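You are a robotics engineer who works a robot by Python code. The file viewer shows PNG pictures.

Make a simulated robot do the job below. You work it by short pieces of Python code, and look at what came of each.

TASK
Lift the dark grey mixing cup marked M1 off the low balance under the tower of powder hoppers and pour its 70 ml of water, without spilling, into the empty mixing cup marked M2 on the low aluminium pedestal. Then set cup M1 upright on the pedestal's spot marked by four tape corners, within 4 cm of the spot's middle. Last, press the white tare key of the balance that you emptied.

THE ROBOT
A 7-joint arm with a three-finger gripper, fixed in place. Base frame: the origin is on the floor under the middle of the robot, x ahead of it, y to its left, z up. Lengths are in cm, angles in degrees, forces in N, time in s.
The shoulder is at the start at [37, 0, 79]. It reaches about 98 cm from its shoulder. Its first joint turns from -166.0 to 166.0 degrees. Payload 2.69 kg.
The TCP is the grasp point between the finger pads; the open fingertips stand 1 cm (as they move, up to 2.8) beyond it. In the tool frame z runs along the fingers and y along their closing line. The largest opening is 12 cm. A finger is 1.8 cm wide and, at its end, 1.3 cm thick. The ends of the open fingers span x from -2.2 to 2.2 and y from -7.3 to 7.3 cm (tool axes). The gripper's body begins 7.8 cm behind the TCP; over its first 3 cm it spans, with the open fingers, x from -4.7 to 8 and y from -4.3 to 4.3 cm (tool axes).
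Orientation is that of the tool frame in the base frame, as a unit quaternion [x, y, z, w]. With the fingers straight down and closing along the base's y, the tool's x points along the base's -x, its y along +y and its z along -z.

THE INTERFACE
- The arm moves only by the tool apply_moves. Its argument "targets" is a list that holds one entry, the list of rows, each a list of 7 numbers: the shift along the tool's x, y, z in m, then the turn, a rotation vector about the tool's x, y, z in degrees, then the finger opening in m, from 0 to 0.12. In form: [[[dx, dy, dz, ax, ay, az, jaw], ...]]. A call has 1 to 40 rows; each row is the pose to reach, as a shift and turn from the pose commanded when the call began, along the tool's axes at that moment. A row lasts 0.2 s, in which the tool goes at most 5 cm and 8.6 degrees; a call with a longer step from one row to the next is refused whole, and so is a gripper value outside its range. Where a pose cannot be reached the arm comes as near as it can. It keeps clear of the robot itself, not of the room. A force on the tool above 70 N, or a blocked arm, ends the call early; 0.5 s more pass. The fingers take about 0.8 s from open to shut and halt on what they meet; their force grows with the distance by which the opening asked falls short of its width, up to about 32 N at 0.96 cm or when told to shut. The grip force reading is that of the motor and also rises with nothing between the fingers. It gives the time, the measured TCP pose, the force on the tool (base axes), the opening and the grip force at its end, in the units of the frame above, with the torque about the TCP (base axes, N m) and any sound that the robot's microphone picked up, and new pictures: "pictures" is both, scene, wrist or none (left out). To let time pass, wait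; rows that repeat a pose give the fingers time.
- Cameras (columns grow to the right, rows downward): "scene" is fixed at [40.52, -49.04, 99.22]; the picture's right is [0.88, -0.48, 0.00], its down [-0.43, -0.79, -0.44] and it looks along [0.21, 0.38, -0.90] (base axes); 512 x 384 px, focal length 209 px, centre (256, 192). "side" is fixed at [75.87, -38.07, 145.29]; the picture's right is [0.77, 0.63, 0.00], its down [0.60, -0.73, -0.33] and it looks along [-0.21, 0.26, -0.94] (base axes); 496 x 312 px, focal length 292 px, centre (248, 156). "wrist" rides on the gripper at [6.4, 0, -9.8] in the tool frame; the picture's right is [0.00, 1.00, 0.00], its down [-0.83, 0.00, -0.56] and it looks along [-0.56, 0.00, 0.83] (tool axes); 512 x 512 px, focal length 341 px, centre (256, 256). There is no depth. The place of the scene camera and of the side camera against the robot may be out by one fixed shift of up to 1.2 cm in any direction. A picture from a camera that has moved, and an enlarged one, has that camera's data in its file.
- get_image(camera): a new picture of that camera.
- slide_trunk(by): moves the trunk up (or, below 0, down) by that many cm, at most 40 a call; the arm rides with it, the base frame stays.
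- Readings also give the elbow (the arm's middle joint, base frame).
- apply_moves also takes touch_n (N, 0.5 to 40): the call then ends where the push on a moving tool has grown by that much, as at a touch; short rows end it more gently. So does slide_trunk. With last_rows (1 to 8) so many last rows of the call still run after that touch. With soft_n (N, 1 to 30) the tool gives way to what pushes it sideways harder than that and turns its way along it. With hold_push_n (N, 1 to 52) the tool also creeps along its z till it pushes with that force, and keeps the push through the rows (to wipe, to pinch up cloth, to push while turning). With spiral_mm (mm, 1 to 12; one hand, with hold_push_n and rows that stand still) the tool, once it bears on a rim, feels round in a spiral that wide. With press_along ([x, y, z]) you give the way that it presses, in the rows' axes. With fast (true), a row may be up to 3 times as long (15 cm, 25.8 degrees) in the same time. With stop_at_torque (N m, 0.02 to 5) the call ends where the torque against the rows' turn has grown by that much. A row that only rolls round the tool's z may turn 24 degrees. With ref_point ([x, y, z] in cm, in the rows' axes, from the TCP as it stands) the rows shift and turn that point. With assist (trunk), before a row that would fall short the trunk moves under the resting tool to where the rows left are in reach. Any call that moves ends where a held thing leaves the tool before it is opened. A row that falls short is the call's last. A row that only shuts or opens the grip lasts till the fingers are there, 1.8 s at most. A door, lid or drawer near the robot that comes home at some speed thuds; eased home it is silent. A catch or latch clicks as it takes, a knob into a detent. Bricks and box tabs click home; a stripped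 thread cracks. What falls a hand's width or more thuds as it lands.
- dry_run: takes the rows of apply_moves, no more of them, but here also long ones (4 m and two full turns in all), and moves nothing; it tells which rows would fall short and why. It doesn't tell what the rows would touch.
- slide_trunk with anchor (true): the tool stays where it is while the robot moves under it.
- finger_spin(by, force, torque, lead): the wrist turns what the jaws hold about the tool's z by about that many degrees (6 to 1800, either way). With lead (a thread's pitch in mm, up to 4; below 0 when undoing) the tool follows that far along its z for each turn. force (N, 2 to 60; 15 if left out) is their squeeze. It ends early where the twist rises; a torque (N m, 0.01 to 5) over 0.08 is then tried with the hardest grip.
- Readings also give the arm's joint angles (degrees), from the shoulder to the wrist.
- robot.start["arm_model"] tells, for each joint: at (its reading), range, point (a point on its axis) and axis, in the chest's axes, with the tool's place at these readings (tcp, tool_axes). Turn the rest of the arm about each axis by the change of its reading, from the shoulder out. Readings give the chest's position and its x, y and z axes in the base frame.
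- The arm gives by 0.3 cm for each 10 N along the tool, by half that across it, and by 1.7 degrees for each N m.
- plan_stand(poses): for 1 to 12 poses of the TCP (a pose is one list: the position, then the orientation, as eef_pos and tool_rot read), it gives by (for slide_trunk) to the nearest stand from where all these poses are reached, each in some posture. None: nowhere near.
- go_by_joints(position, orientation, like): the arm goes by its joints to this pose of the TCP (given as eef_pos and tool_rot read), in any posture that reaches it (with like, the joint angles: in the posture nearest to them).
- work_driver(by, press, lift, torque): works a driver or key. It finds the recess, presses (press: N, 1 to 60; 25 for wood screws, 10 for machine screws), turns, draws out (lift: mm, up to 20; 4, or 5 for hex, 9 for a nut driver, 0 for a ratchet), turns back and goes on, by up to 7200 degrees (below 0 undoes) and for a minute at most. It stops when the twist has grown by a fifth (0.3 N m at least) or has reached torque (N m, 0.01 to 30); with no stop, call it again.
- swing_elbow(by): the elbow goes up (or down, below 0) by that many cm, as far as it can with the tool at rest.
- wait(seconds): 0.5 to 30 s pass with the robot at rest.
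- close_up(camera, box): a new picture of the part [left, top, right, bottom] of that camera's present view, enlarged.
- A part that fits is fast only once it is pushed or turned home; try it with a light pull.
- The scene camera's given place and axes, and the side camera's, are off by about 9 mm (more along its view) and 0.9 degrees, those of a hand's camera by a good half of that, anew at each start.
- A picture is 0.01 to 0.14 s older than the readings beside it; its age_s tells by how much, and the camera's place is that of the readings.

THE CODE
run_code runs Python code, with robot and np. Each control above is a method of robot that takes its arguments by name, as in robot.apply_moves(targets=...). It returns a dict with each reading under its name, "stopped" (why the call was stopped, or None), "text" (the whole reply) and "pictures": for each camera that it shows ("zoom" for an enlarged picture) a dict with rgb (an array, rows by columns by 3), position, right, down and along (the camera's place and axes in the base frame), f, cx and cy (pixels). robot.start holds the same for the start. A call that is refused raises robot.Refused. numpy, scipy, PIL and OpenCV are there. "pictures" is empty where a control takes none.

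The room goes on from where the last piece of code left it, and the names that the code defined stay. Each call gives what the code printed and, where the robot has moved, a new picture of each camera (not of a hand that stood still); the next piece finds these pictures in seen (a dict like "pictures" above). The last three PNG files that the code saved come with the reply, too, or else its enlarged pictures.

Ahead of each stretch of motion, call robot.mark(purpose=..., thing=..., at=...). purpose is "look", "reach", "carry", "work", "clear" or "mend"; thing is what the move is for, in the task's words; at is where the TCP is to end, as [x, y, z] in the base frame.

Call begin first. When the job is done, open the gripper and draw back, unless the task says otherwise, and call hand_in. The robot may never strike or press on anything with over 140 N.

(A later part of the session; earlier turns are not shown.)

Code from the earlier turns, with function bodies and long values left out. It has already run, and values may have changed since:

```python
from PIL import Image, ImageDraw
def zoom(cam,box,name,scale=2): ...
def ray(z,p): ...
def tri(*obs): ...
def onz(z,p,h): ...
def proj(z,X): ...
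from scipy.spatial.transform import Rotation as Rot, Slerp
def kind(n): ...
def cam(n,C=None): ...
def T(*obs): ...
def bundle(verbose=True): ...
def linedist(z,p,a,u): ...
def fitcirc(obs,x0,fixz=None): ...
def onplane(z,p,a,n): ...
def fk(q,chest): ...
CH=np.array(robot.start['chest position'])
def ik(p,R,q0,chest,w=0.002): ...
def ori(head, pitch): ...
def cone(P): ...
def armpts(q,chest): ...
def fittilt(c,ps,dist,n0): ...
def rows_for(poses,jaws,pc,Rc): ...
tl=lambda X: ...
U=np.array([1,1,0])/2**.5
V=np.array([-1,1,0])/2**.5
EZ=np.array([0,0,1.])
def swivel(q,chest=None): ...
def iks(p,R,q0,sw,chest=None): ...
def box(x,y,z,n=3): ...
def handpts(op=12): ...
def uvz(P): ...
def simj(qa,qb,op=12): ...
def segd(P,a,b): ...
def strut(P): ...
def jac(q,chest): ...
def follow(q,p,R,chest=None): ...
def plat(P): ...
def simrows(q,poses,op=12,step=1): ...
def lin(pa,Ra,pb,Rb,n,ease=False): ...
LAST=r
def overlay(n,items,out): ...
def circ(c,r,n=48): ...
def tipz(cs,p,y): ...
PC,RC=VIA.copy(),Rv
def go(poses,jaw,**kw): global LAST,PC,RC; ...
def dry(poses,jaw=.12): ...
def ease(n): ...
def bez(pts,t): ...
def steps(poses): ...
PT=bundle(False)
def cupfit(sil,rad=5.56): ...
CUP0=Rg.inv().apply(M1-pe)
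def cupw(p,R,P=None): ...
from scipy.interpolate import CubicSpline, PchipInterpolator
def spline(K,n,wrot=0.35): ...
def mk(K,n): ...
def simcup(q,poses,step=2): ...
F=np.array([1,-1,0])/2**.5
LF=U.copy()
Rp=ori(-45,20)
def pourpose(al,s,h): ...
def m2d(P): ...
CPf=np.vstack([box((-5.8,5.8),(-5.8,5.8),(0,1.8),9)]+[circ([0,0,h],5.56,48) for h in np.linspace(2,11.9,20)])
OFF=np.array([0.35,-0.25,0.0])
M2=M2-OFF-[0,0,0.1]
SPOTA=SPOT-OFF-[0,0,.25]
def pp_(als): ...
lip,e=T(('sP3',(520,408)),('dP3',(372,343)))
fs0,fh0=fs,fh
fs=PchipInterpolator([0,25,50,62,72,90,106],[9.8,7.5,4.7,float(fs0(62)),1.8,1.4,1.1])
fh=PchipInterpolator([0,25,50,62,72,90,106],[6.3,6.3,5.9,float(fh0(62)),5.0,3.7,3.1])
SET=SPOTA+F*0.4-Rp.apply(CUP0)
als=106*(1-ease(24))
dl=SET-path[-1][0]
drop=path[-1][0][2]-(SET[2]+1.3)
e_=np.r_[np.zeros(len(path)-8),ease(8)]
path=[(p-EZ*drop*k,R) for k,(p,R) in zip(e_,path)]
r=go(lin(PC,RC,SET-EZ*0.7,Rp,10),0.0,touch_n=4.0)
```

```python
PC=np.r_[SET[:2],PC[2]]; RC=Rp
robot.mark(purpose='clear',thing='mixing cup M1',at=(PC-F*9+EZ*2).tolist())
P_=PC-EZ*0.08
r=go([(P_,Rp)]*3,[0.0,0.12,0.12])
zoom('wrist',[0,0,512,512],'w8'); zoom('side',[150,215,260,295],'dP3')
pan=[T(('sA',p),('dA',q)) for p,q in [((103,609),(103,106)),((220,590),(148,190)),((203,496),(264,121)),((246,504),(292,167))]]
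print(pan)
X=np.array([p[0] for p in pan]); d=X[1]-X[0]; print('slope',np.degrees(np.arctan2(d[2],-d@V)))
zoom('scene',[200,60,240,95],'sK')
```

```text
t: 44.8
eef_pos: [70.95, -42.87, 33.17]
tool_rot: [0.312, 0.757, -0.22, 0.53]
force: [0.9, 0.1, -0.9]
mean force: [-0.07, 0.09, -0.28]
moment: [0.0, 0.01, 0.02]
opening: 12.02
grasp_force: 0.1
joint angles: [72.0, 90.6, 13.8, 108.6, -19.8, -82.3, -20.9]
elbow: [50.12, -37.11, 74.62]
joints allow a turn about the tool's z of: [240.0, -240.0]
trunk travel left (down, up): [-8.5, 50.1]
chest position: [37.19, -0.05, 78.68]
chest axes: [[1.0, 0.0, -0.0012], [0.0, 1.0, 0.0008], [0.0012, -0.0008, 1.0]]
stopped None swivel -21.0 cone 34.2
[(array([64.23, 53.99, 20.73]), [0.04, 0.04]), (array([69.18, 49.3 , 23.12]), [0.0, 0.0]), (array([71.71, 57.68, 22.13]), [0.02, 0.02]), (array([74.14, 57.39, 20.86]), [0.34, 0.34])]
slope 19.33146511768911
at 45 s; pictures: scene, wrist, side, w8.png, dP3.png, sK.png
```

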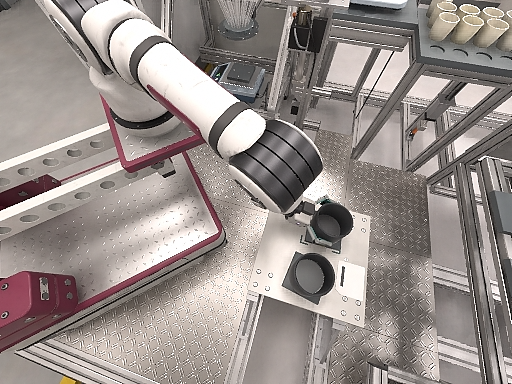

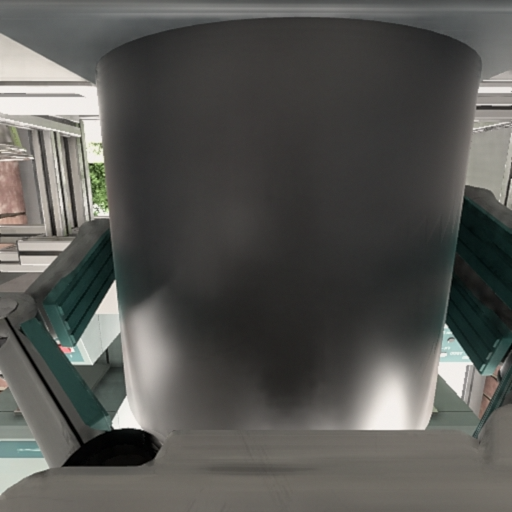

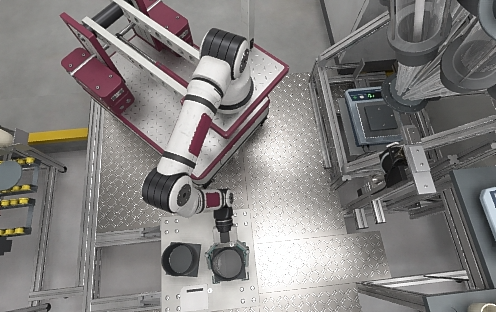

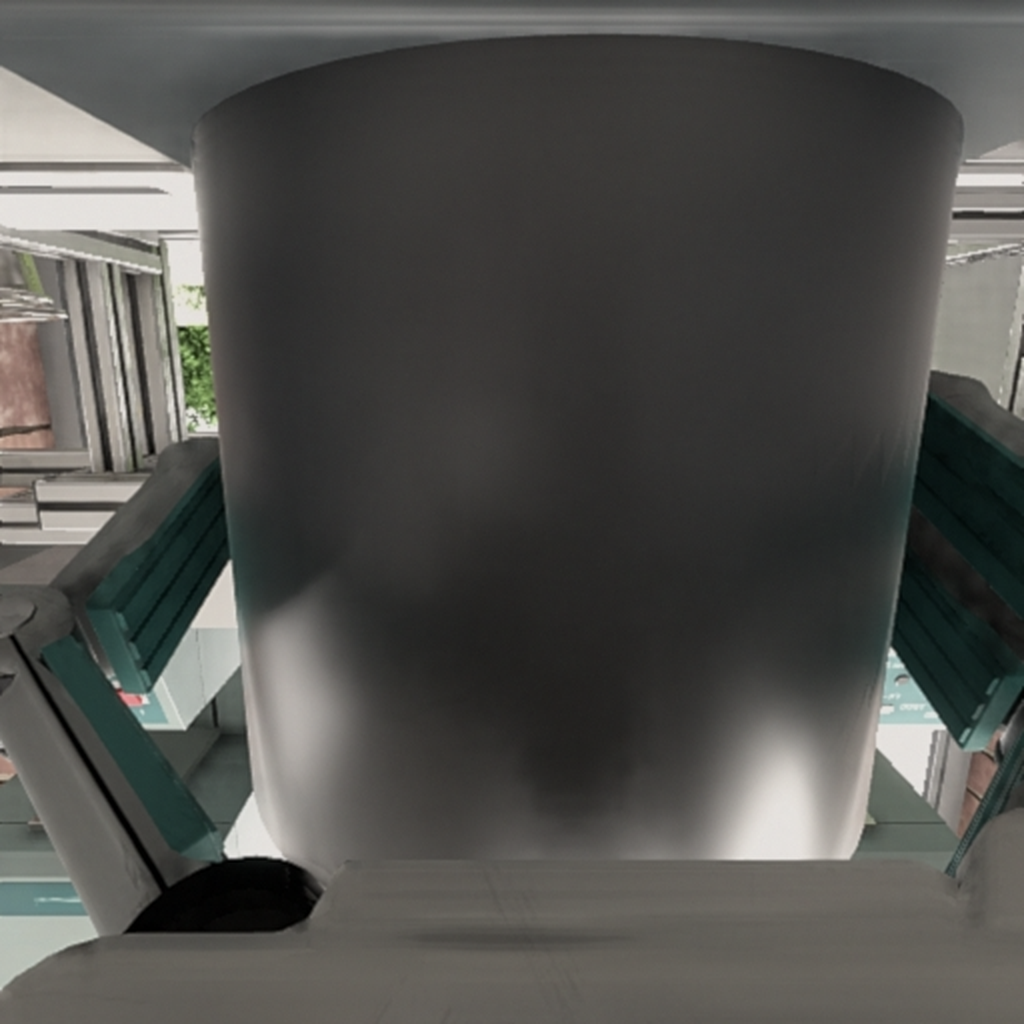

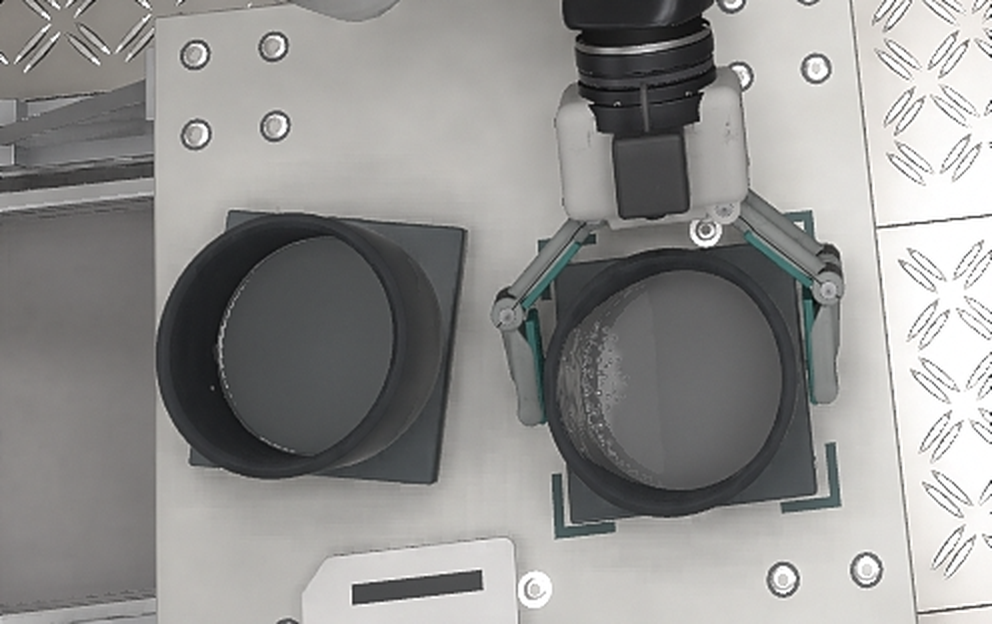

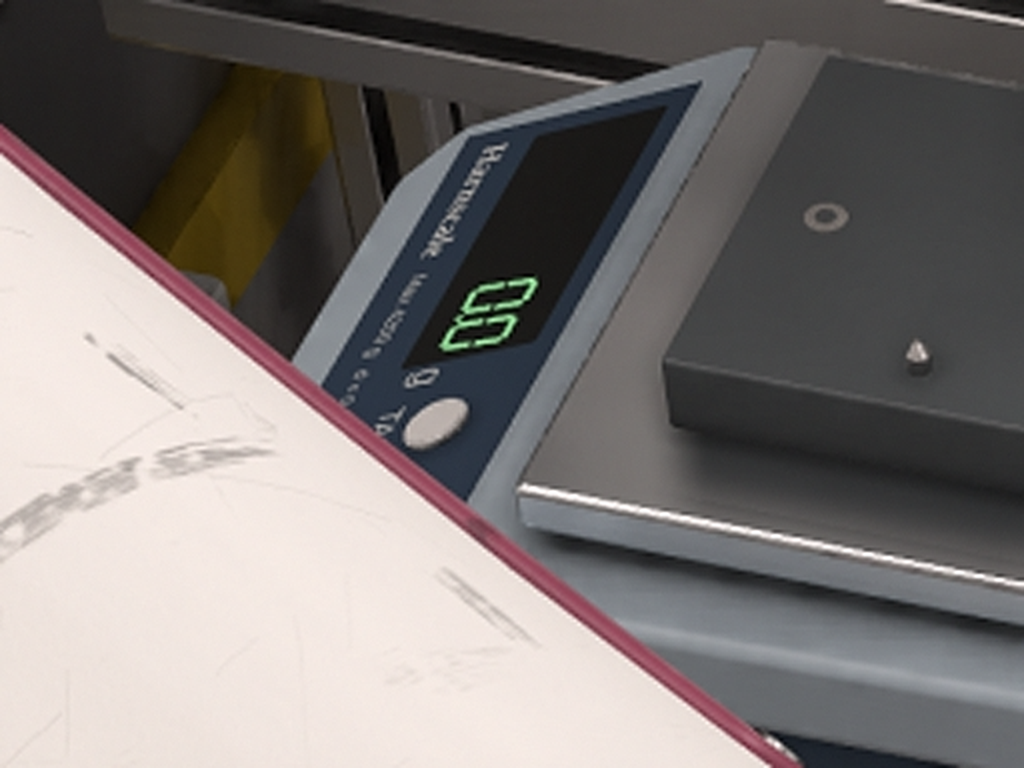

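```python
KEY=np.array([71.38,54.47,22.67]); N=V*np.sin(np.radians(20))+EZ*np.cos(np.radians(20))
TIP=np.array([2.05,0.6,2.65])
def keyori(h,pt):
    z=ori(h,pt).apply([0,0,1]); y=np.cross(N,z); y/=np.linalg.norm(y); return Rot.from_matrix(np.c_[np.cross(y,z),y,z])
HC=np.vstack([box((-2.2,2.2),(0,1.4),(-2.5,2.8),5),box((-.9,.9),(-1.4,0),(-2.5,2.8),5),box((-2.4,2.4),(0,2.6),(-3.6,-1.6)),box((-1.1,1.1),(-2.6,0),(-3.6,-1.6)),box((-2.8,2.8),(-4.3,4.3),(-13.5,-7.8),4),box((-4.7,-2.8),(-1.6,1.6),(-12.5,-7.8)),box((5,8.9),(-1.5,1.5),(-14.5,-9)),box((-3.3,3.3),(-3.3,3.3),(-20,-13.5))])
def pand(P):
    X=uvz(P); a=np.linalg.norm(X-np.clip(X,[-9.1,-9.1,0],[9.1,9.1,25.15]),axis=1); b=np.linalg.norm(X-np.clip(X,[-6,-6,0],[6,6,27.7]),axis=1); return np.minimum(a,b)
def ori3(h,p,ro): return ori(h,p)*Rot.from_euler('z',ro,degrees=True)
def mk3(K,n): return [(k[:3],ori3(*k[3:])) for k in spline(K,n)]
qn=np.array(LAST['joint angles'])
def plan(h,pt,n=38):
    Rk=keyori(h,pt); ro=np.degrees((ori(h,pt).inv()*Rk).as_rotvec()[2]); pk=KEY-Rk.apply(TIP); ph=pk+N*2.0
    K=[[*BACK,-45,20,0],[68,-27,38,-33,26,0],[72,-8,39,0,38,0],[72,16,37.5,h*0.55,pt-10,ro*.3],[70,38,34,h*.92,pt-2,ro*.8],[*(ph+N*2.5-Rk.apply([0,0,2.0])),h,pt,ro],[*ph,h,pt,ro]]
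    return Rk,pk,ph,ro,K
BACK=PC-F*9+EZ*2
for h,pt in [(60,55),(70,55),(70,62),(80,55),(80,62),(90,62),(90,68)]:
    Rk,pk,ph,ro,K=plan(h,pt); q=qn.copy(); mc=99;ms=99;mx=[]
    for p,R in lin(PC,RC,BACK,Rp,3)+mk3(K,30):
        q=follow(q,p,R); A=armpts(q,CH); mc=min(mc,cone(A).min()); ms=min(ms,strut(A).min()); mx.append(q)
    q=follow(q,pk,Rk); H=Rk.apply(HC)+pk
    print(h,pt,'roll',ro.round(),'angle to panel',np.degrees(np.arcsin(-Rk.apply([0,0,1])@N)).round(),q.round(),'sw',swivel(q).round(),'cone',mc.round(1),'strut',ms.round(1),'pan',pand(H).min().round(1),'handcone',cone(H+N*4).min().round(1),'max j2,j4',np.max(mx,0)[[1,3]].round())
```

```text
60 55 roll -28.0 angle to panel 46.0 [-37.  91.  29.  81.  25. -27. -86.] sw -35.0 cone -1.0 strut 12.3 pan 3.0 handcone 5.9 max j2,j4 [ 92. 144.]
70 55 roll -25.0 angle to panel 43.0 [-37.  90.  25.  81.  12. -20. -77.] sw -31.0 cone -1.5 strut 12.5 pan 2.8 handcone 5.0 max j2,j4 [ 92. 144.]
70 62 roll -29.0 angle to panel 50.0 [-45.  87.  16.  76.  23.  -9. -80.] sw -19.0 cone -3.5 strut 13.6 pan 3.1 handcone 4.5 max j2,j4 [ 92. 144.]
80 55 roll -22.0 angle to panel 41.0 [-34.  90.  26.  79.  -3. -13. -69.] sw -31.0 cone -1.0 strut 12.3 pan 2.5 handcone 3.9 max j2,j4 [ 92. 143.]
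80 62 roll -25.0 angle to panel 48.0 [-42.  88.  18.  75.   7.  -4. -73.] sw -21.0 cone -3.2 strut 13.3 pan 2.8 handcone 3.0 max j2,j4 [ 92. 144.]
90 62 roll -20.0 angle to panel 46.0 [-38.  89.  23.  72.  -8.   2. -68.] sw -27.0 cone -2.3 strut 12.6 pan 2.6 handcone 1.2 max j2,j4 [ 92. 144.]
90 68 roll -23.0 angle to panel 51.0 [-44.  88.  16.  68.   0.   9. -70.] sw -18.0 cone -3.8 strut 13.4 pan 3.0 handcone 0.8 max j2,j4 [ 92. 144.]
at 45 s; pictures: none, as the robot has not moved
```

```python
def rail(P): return segd(P,[45.5,58,20],[86,17.5,20])-3.2
def m1d(P):
    c=SPOTA+F*0.45; r=np.linalg.norm(P[:,:2]-c[:2],axis=1); return np.hypot(np.maximum(r-5.56,0),np.maximum(P[:,2]-38,0))
for h,pt in [(55,50),(65,50),(65,55),(75,55)]:
    Rk,pk,ph,ro,K=plan(h,pt); q=np.array([-37,91,29,81,25,-27,-86.])
    for sw in (-60,-70,-80):
        q,e=iks(pk,Rk,q,sw); qh=follow(q,pk+N*4,Rk); A=np.vstack([armpts(q,CH),armpts(qh,CH)]); H=Rk.apply(HC)+pk
        print(h,pt,sw,q.round(),round(e,2),'elb',fk(q,CH)[2][3].round(),'cone',cone(A).min().round(1),'strut',strut(A).min().round(1),'pan',pand(H).min().round(1),'handcone',cone(H+N*4).min().round(1))
Rk,pk,ph,ro,K=plan(62,54)
qk,_=iks(pk,Rk,np.array([-18,105,52,81,25,-40,-115.]),-72)
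VIA2=pk+N*3.5-Rk.apply([0,0,6.0]); qv2=follow(qk,VIA2,Rk); print(VIA2,qv2,swivel(qv2))
BACK2=np.array([65.5,-30,38.]); Rb=ori(-38,25)
back=[(bez([PC,PC-F*8+EZ*1.2,PC-F*14.5+EZ*2.5,BACK2],t),ori(-45+7*max(0,(t-.4)/.6),20+5*max(0,(t-.4)/.6))) for t in ease(10)]
qb=qn.copy()
for p,R in back:
    qb=follow(qb,p,R); print(p,qb.round(),m1d(R.apply(handpts(12))+p).min().round(2),plat(armpts(qb,CH)[8:]).min().round(1))
for t in np.linspace(0,1,16):
    q=qb+(qv2-qb)*t; p,R,J,_=fk(q,CH); H=R.apply(np.vstack([HC,handpts(12)]))+p; A=armpts(q,CH); L=VIA2-BACK2
    print(round(t,2),p,'dev',(np.linalg.norm(np.cross(p-BACK2,L))/np.linalg.norm(L)).round(1),'m1',m1d(H).min().round(1),'strut',strut(H).min().round(1),strut(A).min().round(1),'rail',rail(H).min().round(1),'pan',pand(H).min().round(1),'cone',cone(A).min().round(1),cone(H).min().round(1),'plat',plat(A[8:]).min().round(1))
```

```text
55 50 -60 [ -25.  101.   46.   84.   21.  -42. -100.] 0.0 elb [70. 19. 69.] cone 7.8 strut 11.6 pan 2.9 handcone 6.9
55 50 -70 [ -21.  106.   53.   84.   21.  -44. -110.] 0.0 elb [71. 16. 66.] cone 10.7 strut 10.4 pan 2.9 handcone 6.9
55 50 -80 [ -17.  111.   59.   84.   21.  -47. -119.] 0.0 elb [70. 14. 63.] cone 11.8 strut 10.5 pan 2.9 handcone 6.9
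65 50 -60 [ -22.  101.   46.   84.   18.  -33. -106.] 0.0 elb [71. 17. 69.] cone 8.7 strut 10.3 pan 2.7 handcone 5.8
65 50 -70 [ -18.  106.   53.   84.   21.  -36. -117.] 0.0 elb [71. 14. 66.] cone 10.3 strut 9.4 pan 2.7 handcone 5.8
65 50 -80 [ -14.  111.   60.   84.   23.  -38. -128.] 0.0 elb [71. 12. 63.] cone 10.3 strut 10.0 pan 2.7 handcone 5.8
65 55 -60 [ -24.  100.   47.   81.   32.  -32. -119.] 0.0 elb [71. 18. 69.] cone 7.5 strut 10.8 pan 2.9 handcone 5.4
65 55 -70 [ -20.  105.   54.   81.   34.  -35. -129.] 0.0 elb [71. 15. 67.] cone 9.5 strut 9.7 pan 2.9 handcone 5.4
65 55 -80 [ -16.  110.   61.   81.   34.  -39. -139.] 0.0 elb [71. 13. 64.] cone 9.5 strut 10.0 pan 2.9 handcone 5.4
75 55 -60 [ -21.  100.   48.   80.   36.  -24. -130.] 0.0 elb [72. 17. 69.] cone 7.8 strut 10.0 pan 2.6 handcone 4.6
75 55 -70 [ -18.  105.   55.   80.   40.  -28. -142.] 0.0 elb [72. 14. 67.] cone 8.0 strut 9.2 pan 2.6 handcone 4.6
75 55 -80 [ -14.  110.   62.   80.   41.  -32. -152.] 0.0 elb [71. 12. 64.] cone 8.0 strut 9.8 pan 2.6 handcone 4.6
[68.58 52.52 34.19] [ -14.43   98.08   57.73   99.08   32.76  -47.48 -123.47] -72.26235409949567
[ 70.48 -42.25  33.31] [ 72.  91.  13. 109. -20. -83. -21.] 0.34 19.0
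[ 69.23 -41.    33.59] [ 73.  91.  13. 112. -21. -86. -21.] 0.33 17.8
[ 67.52 -39.22  34.01] [ 74.  92.  12. 115. -22. -90. -22.] 0.87 16.0
[ 65.74 -37.19  34.55] [ 74.  92.  11. 119. -23. -94. -23.] 2.26 14.1
[ 64.31 -35.17  35.2 ] [ 75.  92.   9. 123. -25. -96. -24.] 3.74 12.4
[ 63.56 -33.35  35.91] [ 74.  91.   8. 127. -26. -98. -25.] 4.76 11.0
[ 63.62 -31.89  36.65] [ 73.  90.   8. 129. -26. -98. -26.] 5.11 9.7
[ 64.3  -30.84  37.32] [ 72.  89.   9. 131. -26. -98. -27.] 4.92 8.6
[ 65.12 -30.21  37.81] [ 72.  89.   9. 132. -25. -97. -28.] 4.54 8.0
[ 65.5 -30.   38. ] [ 71.  88.  10. 132. -24. -96. -28.] 4.34 7.8
0.0 [ 65.5 -30.   38. ] dev 0.0 m1 4.3 strut 35.0 45.1 rail 42.9 pan 59.2 cone 34.1 54.6 plat 7.8
0.07 [ 69.87 -27.2   36.79] dev 4.4 m1 3.0 strut 30.1 40.9 rail 38.5 pan 55.3 cone 34.1 53.2 plat 8.7
0.13 [ 73.96 -23.78  35.68] dev 8.5 m1 5.9 strut 25.0 36.5 rail 34.0 pan 51.2 cone 34.1 50.7 plat 10.6
0.2 [ 77.68 -19.75  34.68] dev 12.1 m1 10.6 strut 19.9 32.0 rail 29.3 pan 46.9 cone 34.1 47.7 plat 13.1
0.27 [ 80.94 -15.13  33.8 ] dev 15.3 m1 15.6 strut 14.7 27.4 rail 24.5 pan 42.1 cone 34.1 44.4 plat 16.0
0.33 [83.66 -9.98 33.03] dev 17.9 m1 21.2 strut 9.5 22.9 rail 19.7 pan 36.9 cone 34.1 40.9 plat 18.7
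0.4 [85.75 -4.36 32.39] dev 19.8 m1 27.3 strut 5.0 18.8 rail 14.4 pan 31.4 cone 33.6 36.1 plat 21.0
0.47 [87.14  1.67 31.88] dev 21.0 m1 33.6 strut 2.6 15.5 rail 9.1 pan 25.7 cone 32.4 31.1 plat 21.6
0.53 [87.76  8.02 31.51] dev 21.3 m1 38.8 strut -0.1 12.1 rail 4.5 pan 19.9 cone 30.8 26.2 plat 22.3
0.6 [87.57 14.59 31.3 ] dev 20.9 m1 43.6 strut -3.2 9.7 rail 2.7 pan 13.9 cone 26.9 21.5 plat 22.8
0.67 [86.53 21.29 31.26] dev 19.6 m1 48.6 strut -2.9 9.6 rail 3.3 pan 7.6 cone 21.8 16.1 plat 23.1
0.73 [84.62 27.98 31.4 ] dev 17.4 m1 53.7 strut -2.5 11.7 rail 4.8 pan 4.2 cone 17.0 10.9 plat 23.2
0.8 [81.84 34.57 31.75] dev 14.3 m1 58.9 strut 3.6 10.5 rail 6.3 pan 3.1 cone 12.9 6.5 plat 22.8
0.87 [78.21 40.93 32.32] dev 10.3 m1 64.1 strut 10.7 9.5 rail 7.6 pan 2.6 cone 10.3 3.7 plat 22.4
0.93 [73.77 46.95 33.13] dev 5.5 m1 69.3 strut 18.0 8.8 rail 8.5 pan 2.5 cone 9.8 2.9 plat 22.2
1.0 [68.58 52.52 34.19] dev 0.0 m1 74.4 strut 24.8 8.7 rail 9.2 pan 6.9 cone 10.1 4.8 plat 21.4
at 45 s; pictures: none, as the robot has not moved
```

```python
TIPC=np.array([2.1,0.35,2.7])
def plan2(h,pt,ro):
    Rk=ori3(h,pt,ro); pk=KEY-Rk.apply(TIPC); ph=pk+N*2.0
    K=[[*BACK,-45,20,0],[66,-31,36.2,-37,21,0],[74,-17,37,-20,22,0],[77,2,37,6,22,0],[73.5,21,35.5,33,24,0],[70,39,32,h*.92,(pt+24)/2,ro*.5],[*(ph+N*1.5-Rk.apply([0,0,3.0])),h,pt,ro],[*ph,h,pt,ro]]
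    return Rk,pk,ph,K
BACK=PC-F*10+EZ*2
for h,pt,ro in [(55,40,0),(55,40,-10),(55,45,-10),(65,40,0),(65,40,-10),(65,45,-5),(75,42,-5),(75,48,-5)]:
    Rk,pk,ph,K=plan2(h,pt,ro); q=qn.copy(); mc=99;ms=99;mx=[];mp=99
    for p,R in lin(PC,RC,BACK,Rp,3)+mk3(K,30):
        q=follow(q,p,R); A=armpts(q,CH); mc=min(mc,cone(A).min()); ms=min(ms,strut(A).min()); mx.append(q); mp=min(mp,plat(A[8:]).min())
    q=follow(q,pk,Rk); H=Rk.apply(HC)+pk
    hs=(Rk.apply([[2.2,0,2.8],[2.2,1.3,2.8],[.9,-1.3,2.8],[.4,0,2.8]])+pk-KEY)@N
    print(h,pt,ro,q.round(),'sw',swivel(q).round(),'cone',mc.round(1),'strut',ms.round(1),'plat',mp.round(1),'pan',pand(H).min().round(1),'rail',rail(H).min().round(1),'hcone',cone(H+N*4).min().round(1),np.max(mx,0)[[1,3]].round(),hs)
```

```text
55 40 0 [-20. 108.  48.  86.   2. -48. -67.] sw -68.0 cone 13.6 strut 9.1 plat 8.4 pan 1.4 rail 2.4 hcone 8.5 [106. 131.] [-0.25  0.19  0.3   1.11]
55 40 -10 [-22. 105.  46.  86.   2. -49. -73.] sw -64.0 cone 11.7 strut 9.0 plat 8.4 pan 1.9 rail 2.4 hcone 8.4 [103. 131.] [-0.21  0.05  0.58  1.24]
55 45 -10 [-24. 103.  45.  85.  11. -45. -76.] sw -61.0 cone 9.2 strut 8.7 plat 8.4 pan 2.0 rail 3.5 hcone 7.3 [103. 131.] [-0.21  0.06  0.5   1.15]
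65 40 0 [-21. 103.  42.  86.  -6. -39. -60.] sw -57.0 cone 11.0 strut 8.8 plat 8.4 pan 1.2 rail 2.6 hcone 7.2 [103. 131.] [-0.24  0.17  0.37  1.19]
65 40 -10 [-23. 101.  39.  86.  -6. -39. -65.] sw -53.0 cone 9.0 strut 8.8 plat 8.4 pan 1.7 rail 2.7 hcone 7.2 [103. 131.] [-0.2   0.03  0.66  1.31]
65 45 -5 [-25.  99.  39.  85.   3. -35. -66.] sw -52.0 cone 7.0 strut 9.0 plat 8.4 pan 1.7 rail 3.7 hcone 6.1 [103. 131.] [-0.22  0.11  0.45  1.17]
75 42 -5 [-23.  98.  36.  84. -15. -28. -55.] sw -47.0 cone 7.2 strut 9.1 plat 8.4 pan 1.5 rail 3.5 hcone 5.5 [103. 131.] [-0.21  0.08  0.58  1.29]
75 48 -5 [-28.  94.  33.  82.  -5. -23. -58.] sw -41.0 cone 3.5 strut 9.6 plat 8.4 pan 1.8 rail 4.8 hcone 4.3 [103. 131.] [-0.22  0.08  0.5   1.19]
at 45 s; pictures: none, as the robot has not moved
```

```python
Rk,pk,ph,K=plan2(55,42,-10); K[5][2]=33.2; K[5][0]=69.3
back=lin(PC,RC,BACK,Rp,8,True)
robot.mark(purpose='clear',thing='mixing cup M1',at=BACK.tolist())
r=go(back,0.12)
path=mk3(K,34); jaws=np.interp(np.arange(34),[0,7,16,33],[0.12,0.12,0,0]); q=np.array(LAST['joint angles'])
for i,((p,R),j) in enumerate(zip(path,jaws)):
    q=follow(q,p,R); A=armpts(q,CH); H=R.apply(np.vstack([HC,handpts(12)]) if i<20 else HC)+p
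    if i%2: print(i,p,'m1',m1d(H).min().round(1),'low',H[:,2].min().round(1),'strut',strut(H).min().round(1),strut(A).min().round(1),'rail',rail(H).min().round(1),'pan',pand(H).min().round(1),'cone',cone(A).min().round(1),cone(H).min().round(1),'plat',plat(A[8:]).min().round(1),'sw',swivel(q).round())
print(steps(path)); dry(path+[(pk-N*.5,Rk)])
zoom('side',[150,215,260,295],'dP3'); zoom('scene',[266,190,386,310],'sP3')
```

```text
t: 46.9
eef_pos: [63.93, -35.52, 35.2]
tool_rot: [0.312, 0.758, -0.22, 0.529]
force: [0.3, 0.4, 0.1]
moment: [-0.06, -0.01, -0.04]
opening: 12.02
grasp_force: 0.0
joint angles: [74.4, 91.8, 9.0, 123.4, -24.2, -97.8, -23.8]
elbow: [47.91, -37.53, 73.73]
joints allow a turn about the tool's z of: [250.0, -240.0]
trunk travel left (down, up): [-8.5, 50.1]
chest position: [37.18, -0.04, 78.68]
chest axes: [[1.0, 0.0, -0.0012], [0.0, 1.0, 0.0007], [0.0012, -0.0007, 1.0]]
stopped None swivel -17.0 cone 34.2
1 [ 64.39 -34.47  35.51] m1 1.2 low 30.3 strut 38.8 47.6 rail 45.8 pan 63.0 cone 34.1 59.5 plat 12.0 sw -16.0
3 [ 65.96 -31.09  36.19] m1 3.2 low 31.1 strut 35.6 45.8 rail 42.8 pan 59.7 cone 34.1 57.5 plat 10.4 sw -16.0
5 [ 69.06 -26.05  36.64] m1 4.3 low 31.7 strut 30.0 41.9 rail 37.9 pan 54.5 cone 34.1 54.4 plat 8.7 sw -20.0
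7 [ 72.77 -20.15  36.95] m1 9.3 low 32.1 strut 23.4 37.1 rail 32.1 pan 48.5 cone 34.1 50.1 plat 8.6 sw -28.0
9 [ 74.77 -13.92  37.  ] m1 15.7 low 32.1 strut 17.3 33.8 rail 26.5 pan 42.7 cone 34.1 45.2 plat 9.3 sw -34.0
11 [76.13 -7.37 37.  ] m1 21.7 low 32.1 strut 12.4 31.1 rail 21.0 pan 36.9 cone 34.1 39.2 plat 10.6 sw -39.0
13 [76.91 -0.74 37.  ] m1 27.7 low 32.1 strut 10.2 28.8 rail 16.8 pan 30.6 cone 34.1 33.1 plat 11.5 sw -43.0
15 [76.77  5.76 36.91] m1 33.6 low 32.0 strut 8.1 26.7 rail 14.4 pan 25.0 cone 33.8 27.3 plat 12.1 sw -47.0
17 [75.58 12.19 36.42] m1 39.6 low 31.7 strut 7.1 25.5 rail 12.6 pan 20.7 cone 33.0 22.1 plat 12.4 sw -51.0
19 [74.02 18.64 35.74] m1 44.3 low 31.2 strut 7.1 23.6 rail 10.6 pan 18.0 cone 31.6 18.2 plat 12.8 sw -55.0
21 [72.45 25.16 35.04] m1 48.7 low 30.8 strut 10.9 19.2 rail 8.9 pan 14.8 cone 29.7 16.5 plat 13.1 sw -60.0
23 [70.55 31.72 34.19] m1 53.8 low 30.6 strut 15.8 14.7 rail 7.7 pan 11.8 cone 26.9 14.2 plat 13.0 sw -63.0
25 [69.34 38.42 33.28] m1 59.7 low 29.8 strut 19.5 11.8 rail 7.4 pan 8.2 cone 22.6 13.0 plat 13.3 sw -65.0
27 [69.04 46.05 32.59] m1 67.4 low 29.0 strut 22.9 8.9 rail 8.6 pan 4.4 cone 16.1 9.4 plat 15.9 sw -64.0
29 [68.91 51.99 31.75] m1 73.6 low 28.1 strut 26.4 9.7 rail 7.8 pan 5.1 cone 11.1 8.1 plat 19.3 sw -62.0
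31 [69.73 54.06 29.52] m1 75.5 low 25.9 strut 26.9 10.6 rail 5.8 pan 4.4 cone 11.1 8.5 plat 19.1 sw -62.0
33 [70.55 54.49 27.94] m1 75.8 low 24.3 strut 26.5 10.9 rail 4.5 pan 3.7 cone 11.7 8.9 plat 18.3 sw -62.0
(np.float64(3.975848796971934), np.float64(4.838489131168498))
dry: every row is in reach
at 47 s; pictures: scene, wrist, side, dP3.png, sP3.png
```

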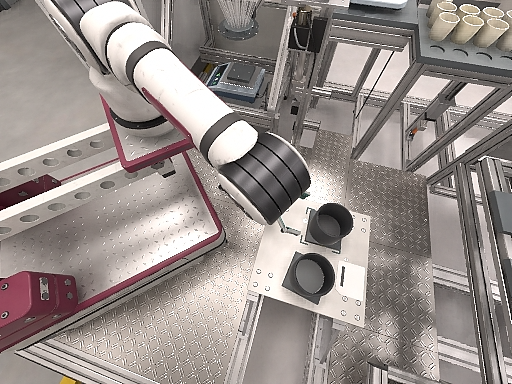

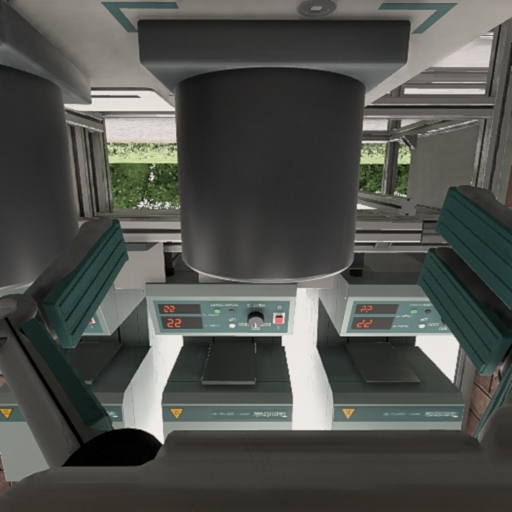

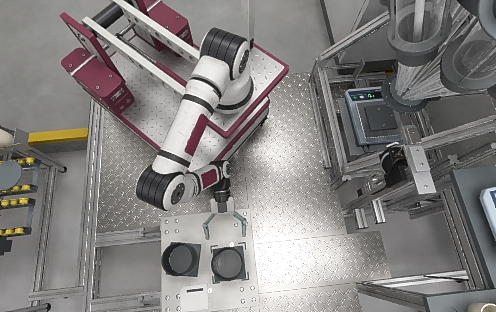

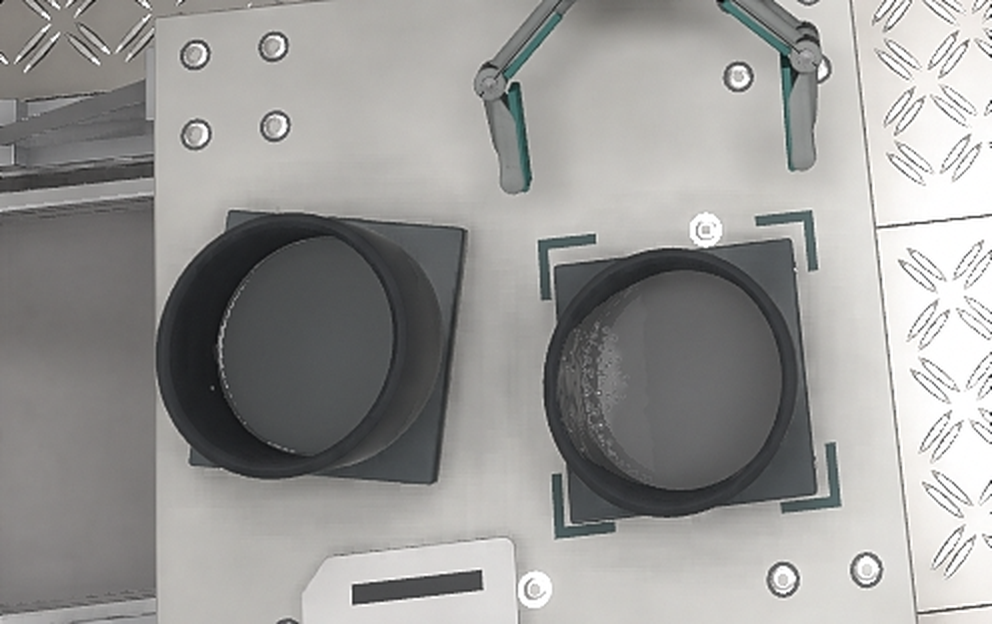

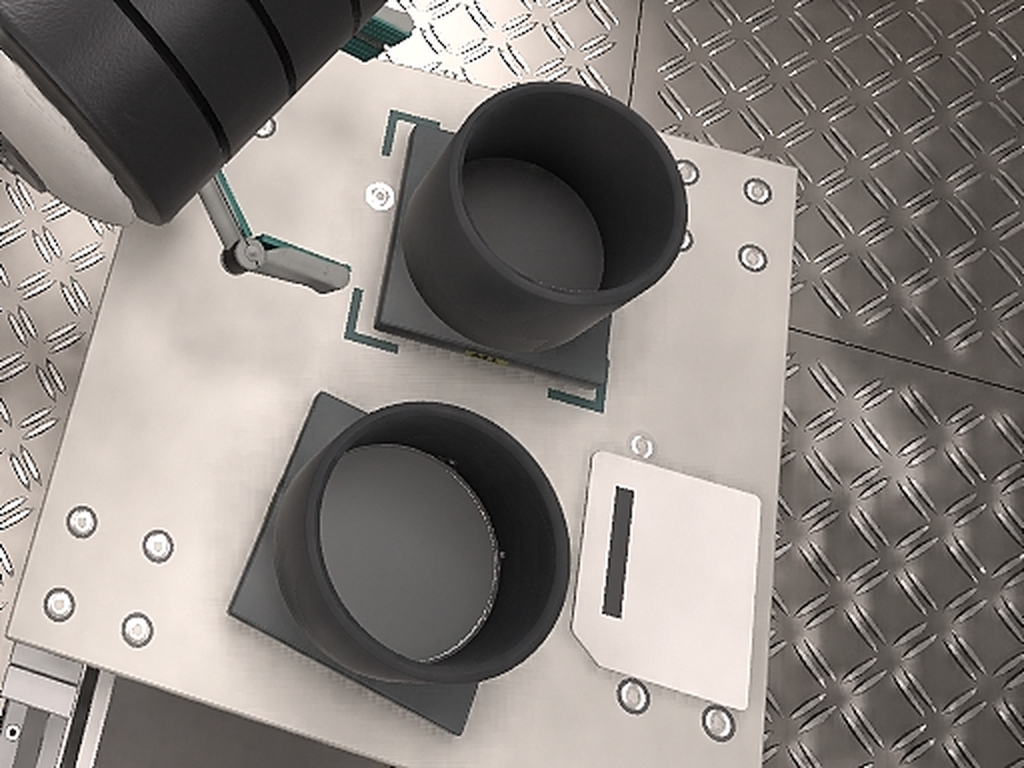

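```python
print([m1d(R.apply(handpts(12))+p).min().round(1) for p,R in path[:9]])
robot.mark(purpose='reach',thing='white tare key of the balance',at=pk.tolist())
r=go(path,list(jaws))
zoom('wrist',[0,0,512,512],'w9'); zoom('wrist',[200,100,420,320],'w9z'); zoom('side',[330,70,400,125],'dK')
print(proj(cam('w9z'),KEY),proj(cam('w9z'),Rot.from_quat(r['tool_rot']).apply(TIPC)+r['eef_pos']))
```

```text
[np.float64(4.1), np.float64(3.7), np.float64(3.3), np.float64(3.2), np.float64(3.3), np.float64(4.3), np.float64(6.4), np.float64(9.3), np.float64(12.4)]
t: 54.1
eef_pos: [70.52, 54.62, 27.88]
tool_rot: [-0.491, 0.771, 0.158, 0.375]
force: [-0.5, -0.1, -0.6]
moment: [0.02, 0.0, -0.04]
opening: 0.02
grasp_force: 25.9
joint angles: [-22.7, 101.7, 46.5, 89.5, 8.2, -48.8, -74.9]
elbow: [70.73, 17.3, 68.22]
joints allow a turn about the tool's z of: [270.0, -220.0]
trunk travel left (down, up): [-8.5, 50.1]
chest position: [37.04, 0.1, 78.55]
chest axes: [[1.0, 0.0001, -0.0014], [-0.0001, 1.0, -0.001], [0.0014, 0.001, 1.0]]
stopped None swivel -62.0 cone 11.7
[320.9   88.66] [379.93 306.11]
at 54 s; pictures: scene, wrist, side, w9.png, w9z.png, dK.png
```

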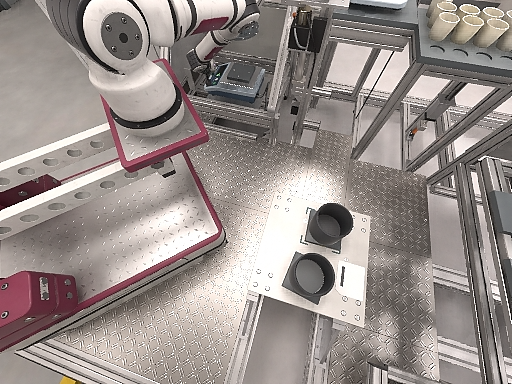

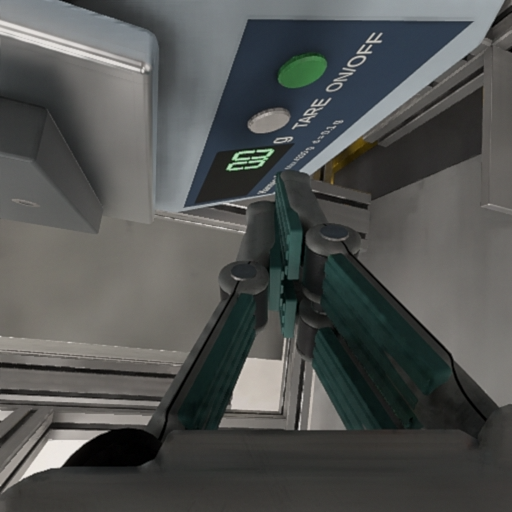

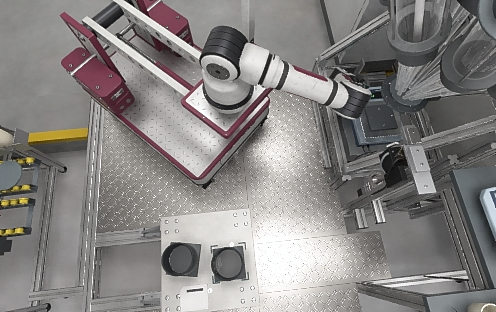

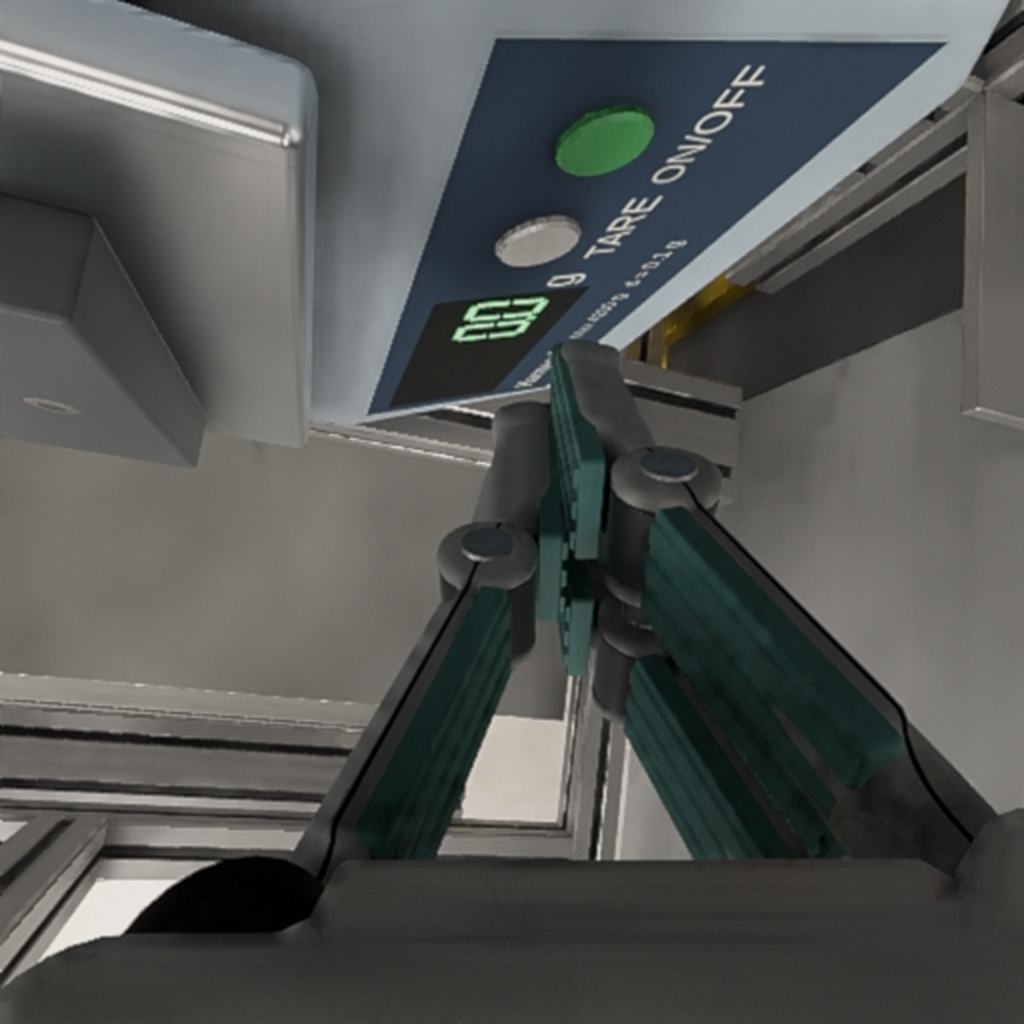

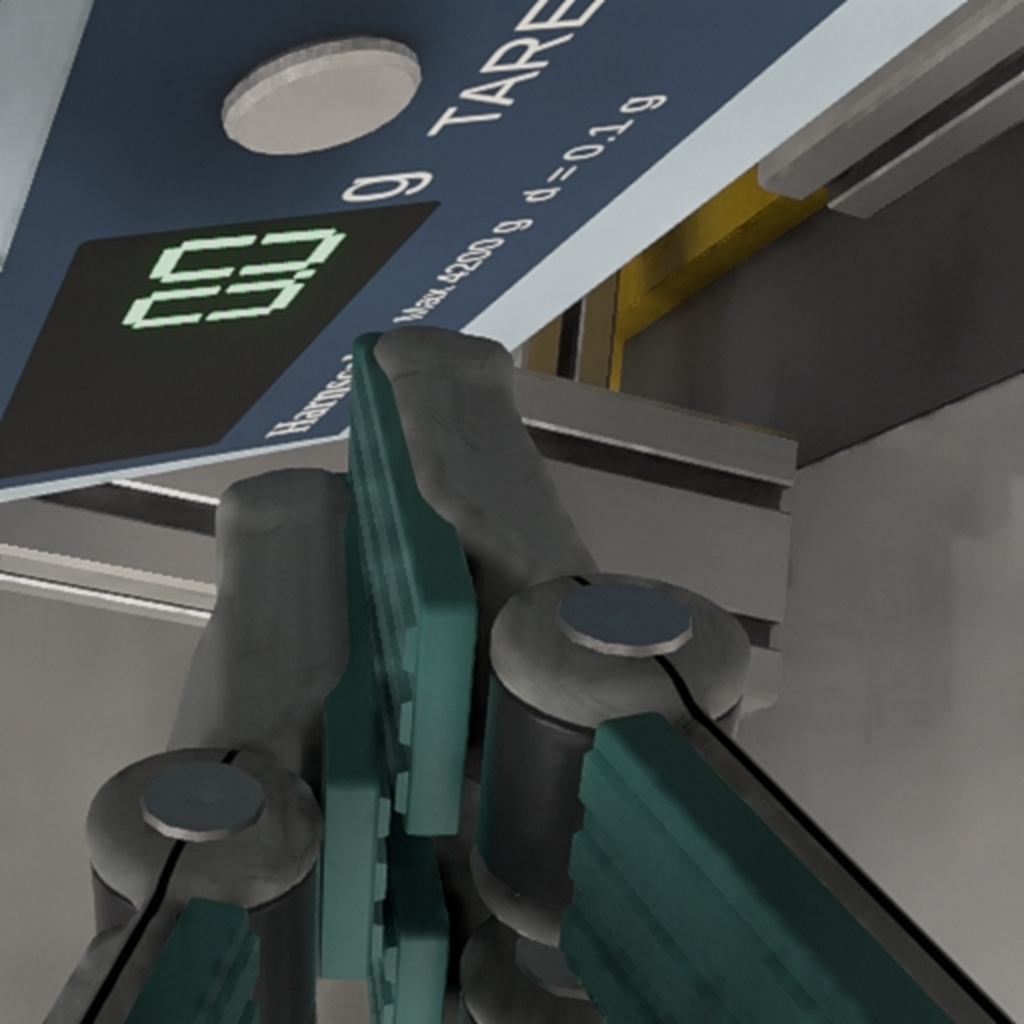

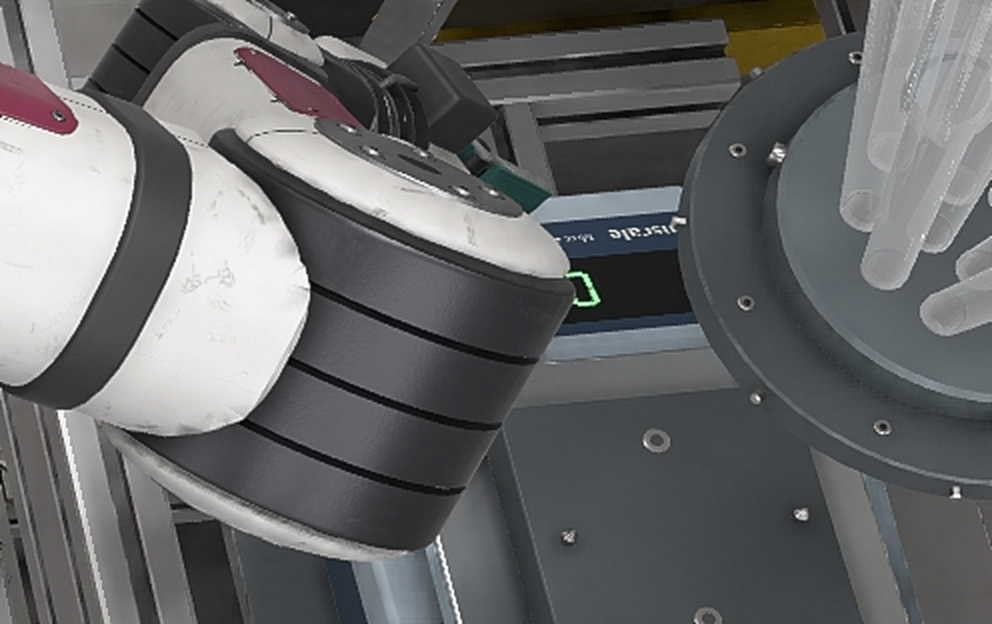

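```python
pe=np.array(LAST['eef_pos']); Re=Rot.from_quat(LAST['tool_rot'])
k1=T(('w1b',(752,474)),('w9z',(323,102))); k2=T(('w1b',(752,474)),('w9z',(323,102)),('sA',(219,525)),('dA',(228,152))); print(k1,k2)
print('pan',T(('w1b',(634,470)),('w9',(291,137))),PT['panFL'])
o,d=ray(cam('w9z'),(415,329)); o=Re.inv().apply(o-pe); d=Re.inv().apply(d)
for zz in (2.0,2.3,2.6,2.8): print(o+d*(zz-o[2])/d[2])
for p in [(357,340),(420,600),(410,830)]:
    o_,d_=ray(cam('w9z'),p); o_=Re.inv().apply(o_-pe); d_=Re.inv().apply(d_); print('pad plane',o_+d_*(0.03-o_[1])/d_[1])
zoom('scene',[196,52,240,92],'sK')
print('upper fingertip in side',proj(cam('dK'),Re.apply([[-2.2,0,2.8],[-2.2,0,2.3],[-0.4,0,2.8]])+pe))
print('tip in scene',proj(cam('sK'),Re.apply([[2.2,0,2.8],[2.2,0,2.3],[.9,-1.3,2.8]])+pe),proj(cam('sK'),k2[0]))
```

```text
(array([71.39, 54.6 , 22.64]), [0.08, 0.08]) (array([71.27, 54.31, 22.78]), [0.09, 0.11, 0.02, 0.04])
pan (array([71.23, 48.11, 25.04]), [0.08, 0.08]) [71.13 47.84 25.09]
[2.14 0.6  2.  ]
[2.03 0.63 2.3 ]
[1.93 0.66 2.6 ]
[1.86 0.68 2.8 ]
pad plane [2.53 0.03 0.64]
pad plane [ 3.22  0.03 -4.7 ]
pad plane [ 2.04  0.03 -4.9 ]
upper fingertip in side [[566.83 199.09]
 [561.69 196.7 ]
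 [530.87 229.91]]
tip in scene [[462.34 458.18]
 [457.57 455.69]
 [499.1  400.05]] [484.33 522.59]
at 54 s; pictures: sK.png
```

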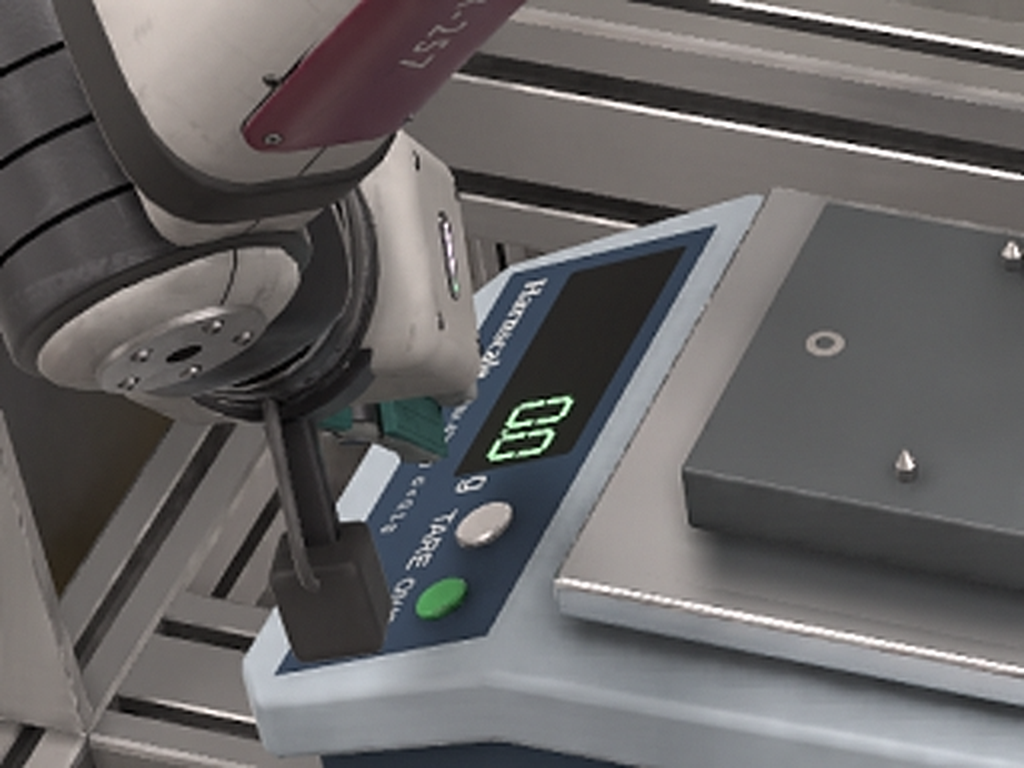

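```python
KEY=np.array([71.45,54.52,22.68]); TIPC=np.array([2.05,0.55,2.3]); pk=KEY-Rk.apply(TIPC)
path=lin(PC,RC,pk+N*0.6,Rk,4)+[(pk+N*s,Rk) for s in np.arange(0.48,-1.0,-0.12)]
robot.mark(purpose='work',thing='white tare key of the balance',at=pk.tolist())
r=go(path,0.0,touch_n=7.0,pictures='both')
pe=np.array(r['eef_pos']); print('depth',(pe-pk)@N,'lateral',(pe-pk)@U,(pe-pk)@np.cross(N,U))
Image.fromarray(r['pictures']['wrist']['rgb'][90:250,210:370]).resize((960,960),Image.LANCZOS).save('press.png')
```

```text
t: 57.1
eef_pos: [71.37, 54.21, 25.76]
tool_rot: [-0.49, 0.771, 0.157, 0.375]
force: [-1.0, 0.2, 2.0]
moment: [0.0, 0.05, 0.0]
opening: 0.02
grasp_force: 25.9
joint angles: [-22.8, 103.8, 45.5, 85.7, 6.1, -46.4, -73.8]
elbow: [70.65, 17.18, 66.72]
joints allow a turn about the tool's z of: [270.0, -220.0]
trunk travel left (down, up): [-8.5, 50.1]
chest position: [37.03, 0.09, 78.55]
chest axes: [[1.0, 0.0, -0.0013], [0.0, 1.0, -0.0009], [0.0013, 0.0009, 1.0]]
heard: click
stopped in row 13: the force on the tool changed by as much as was asked; the commanded pose now lies on the row's line, as far along as the tool got
stopped stopped in row 13: the force on the tool changed by as much as was asked; the commanded pose now lies on the row's line, as far along as the tool got swivel -62.0 cone 12.8
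depth -0.004051926004175189 lateral -0.01803694528203612 0.07739397963156898
at 57 s; pictures: scene, wrist, side, press.png
```

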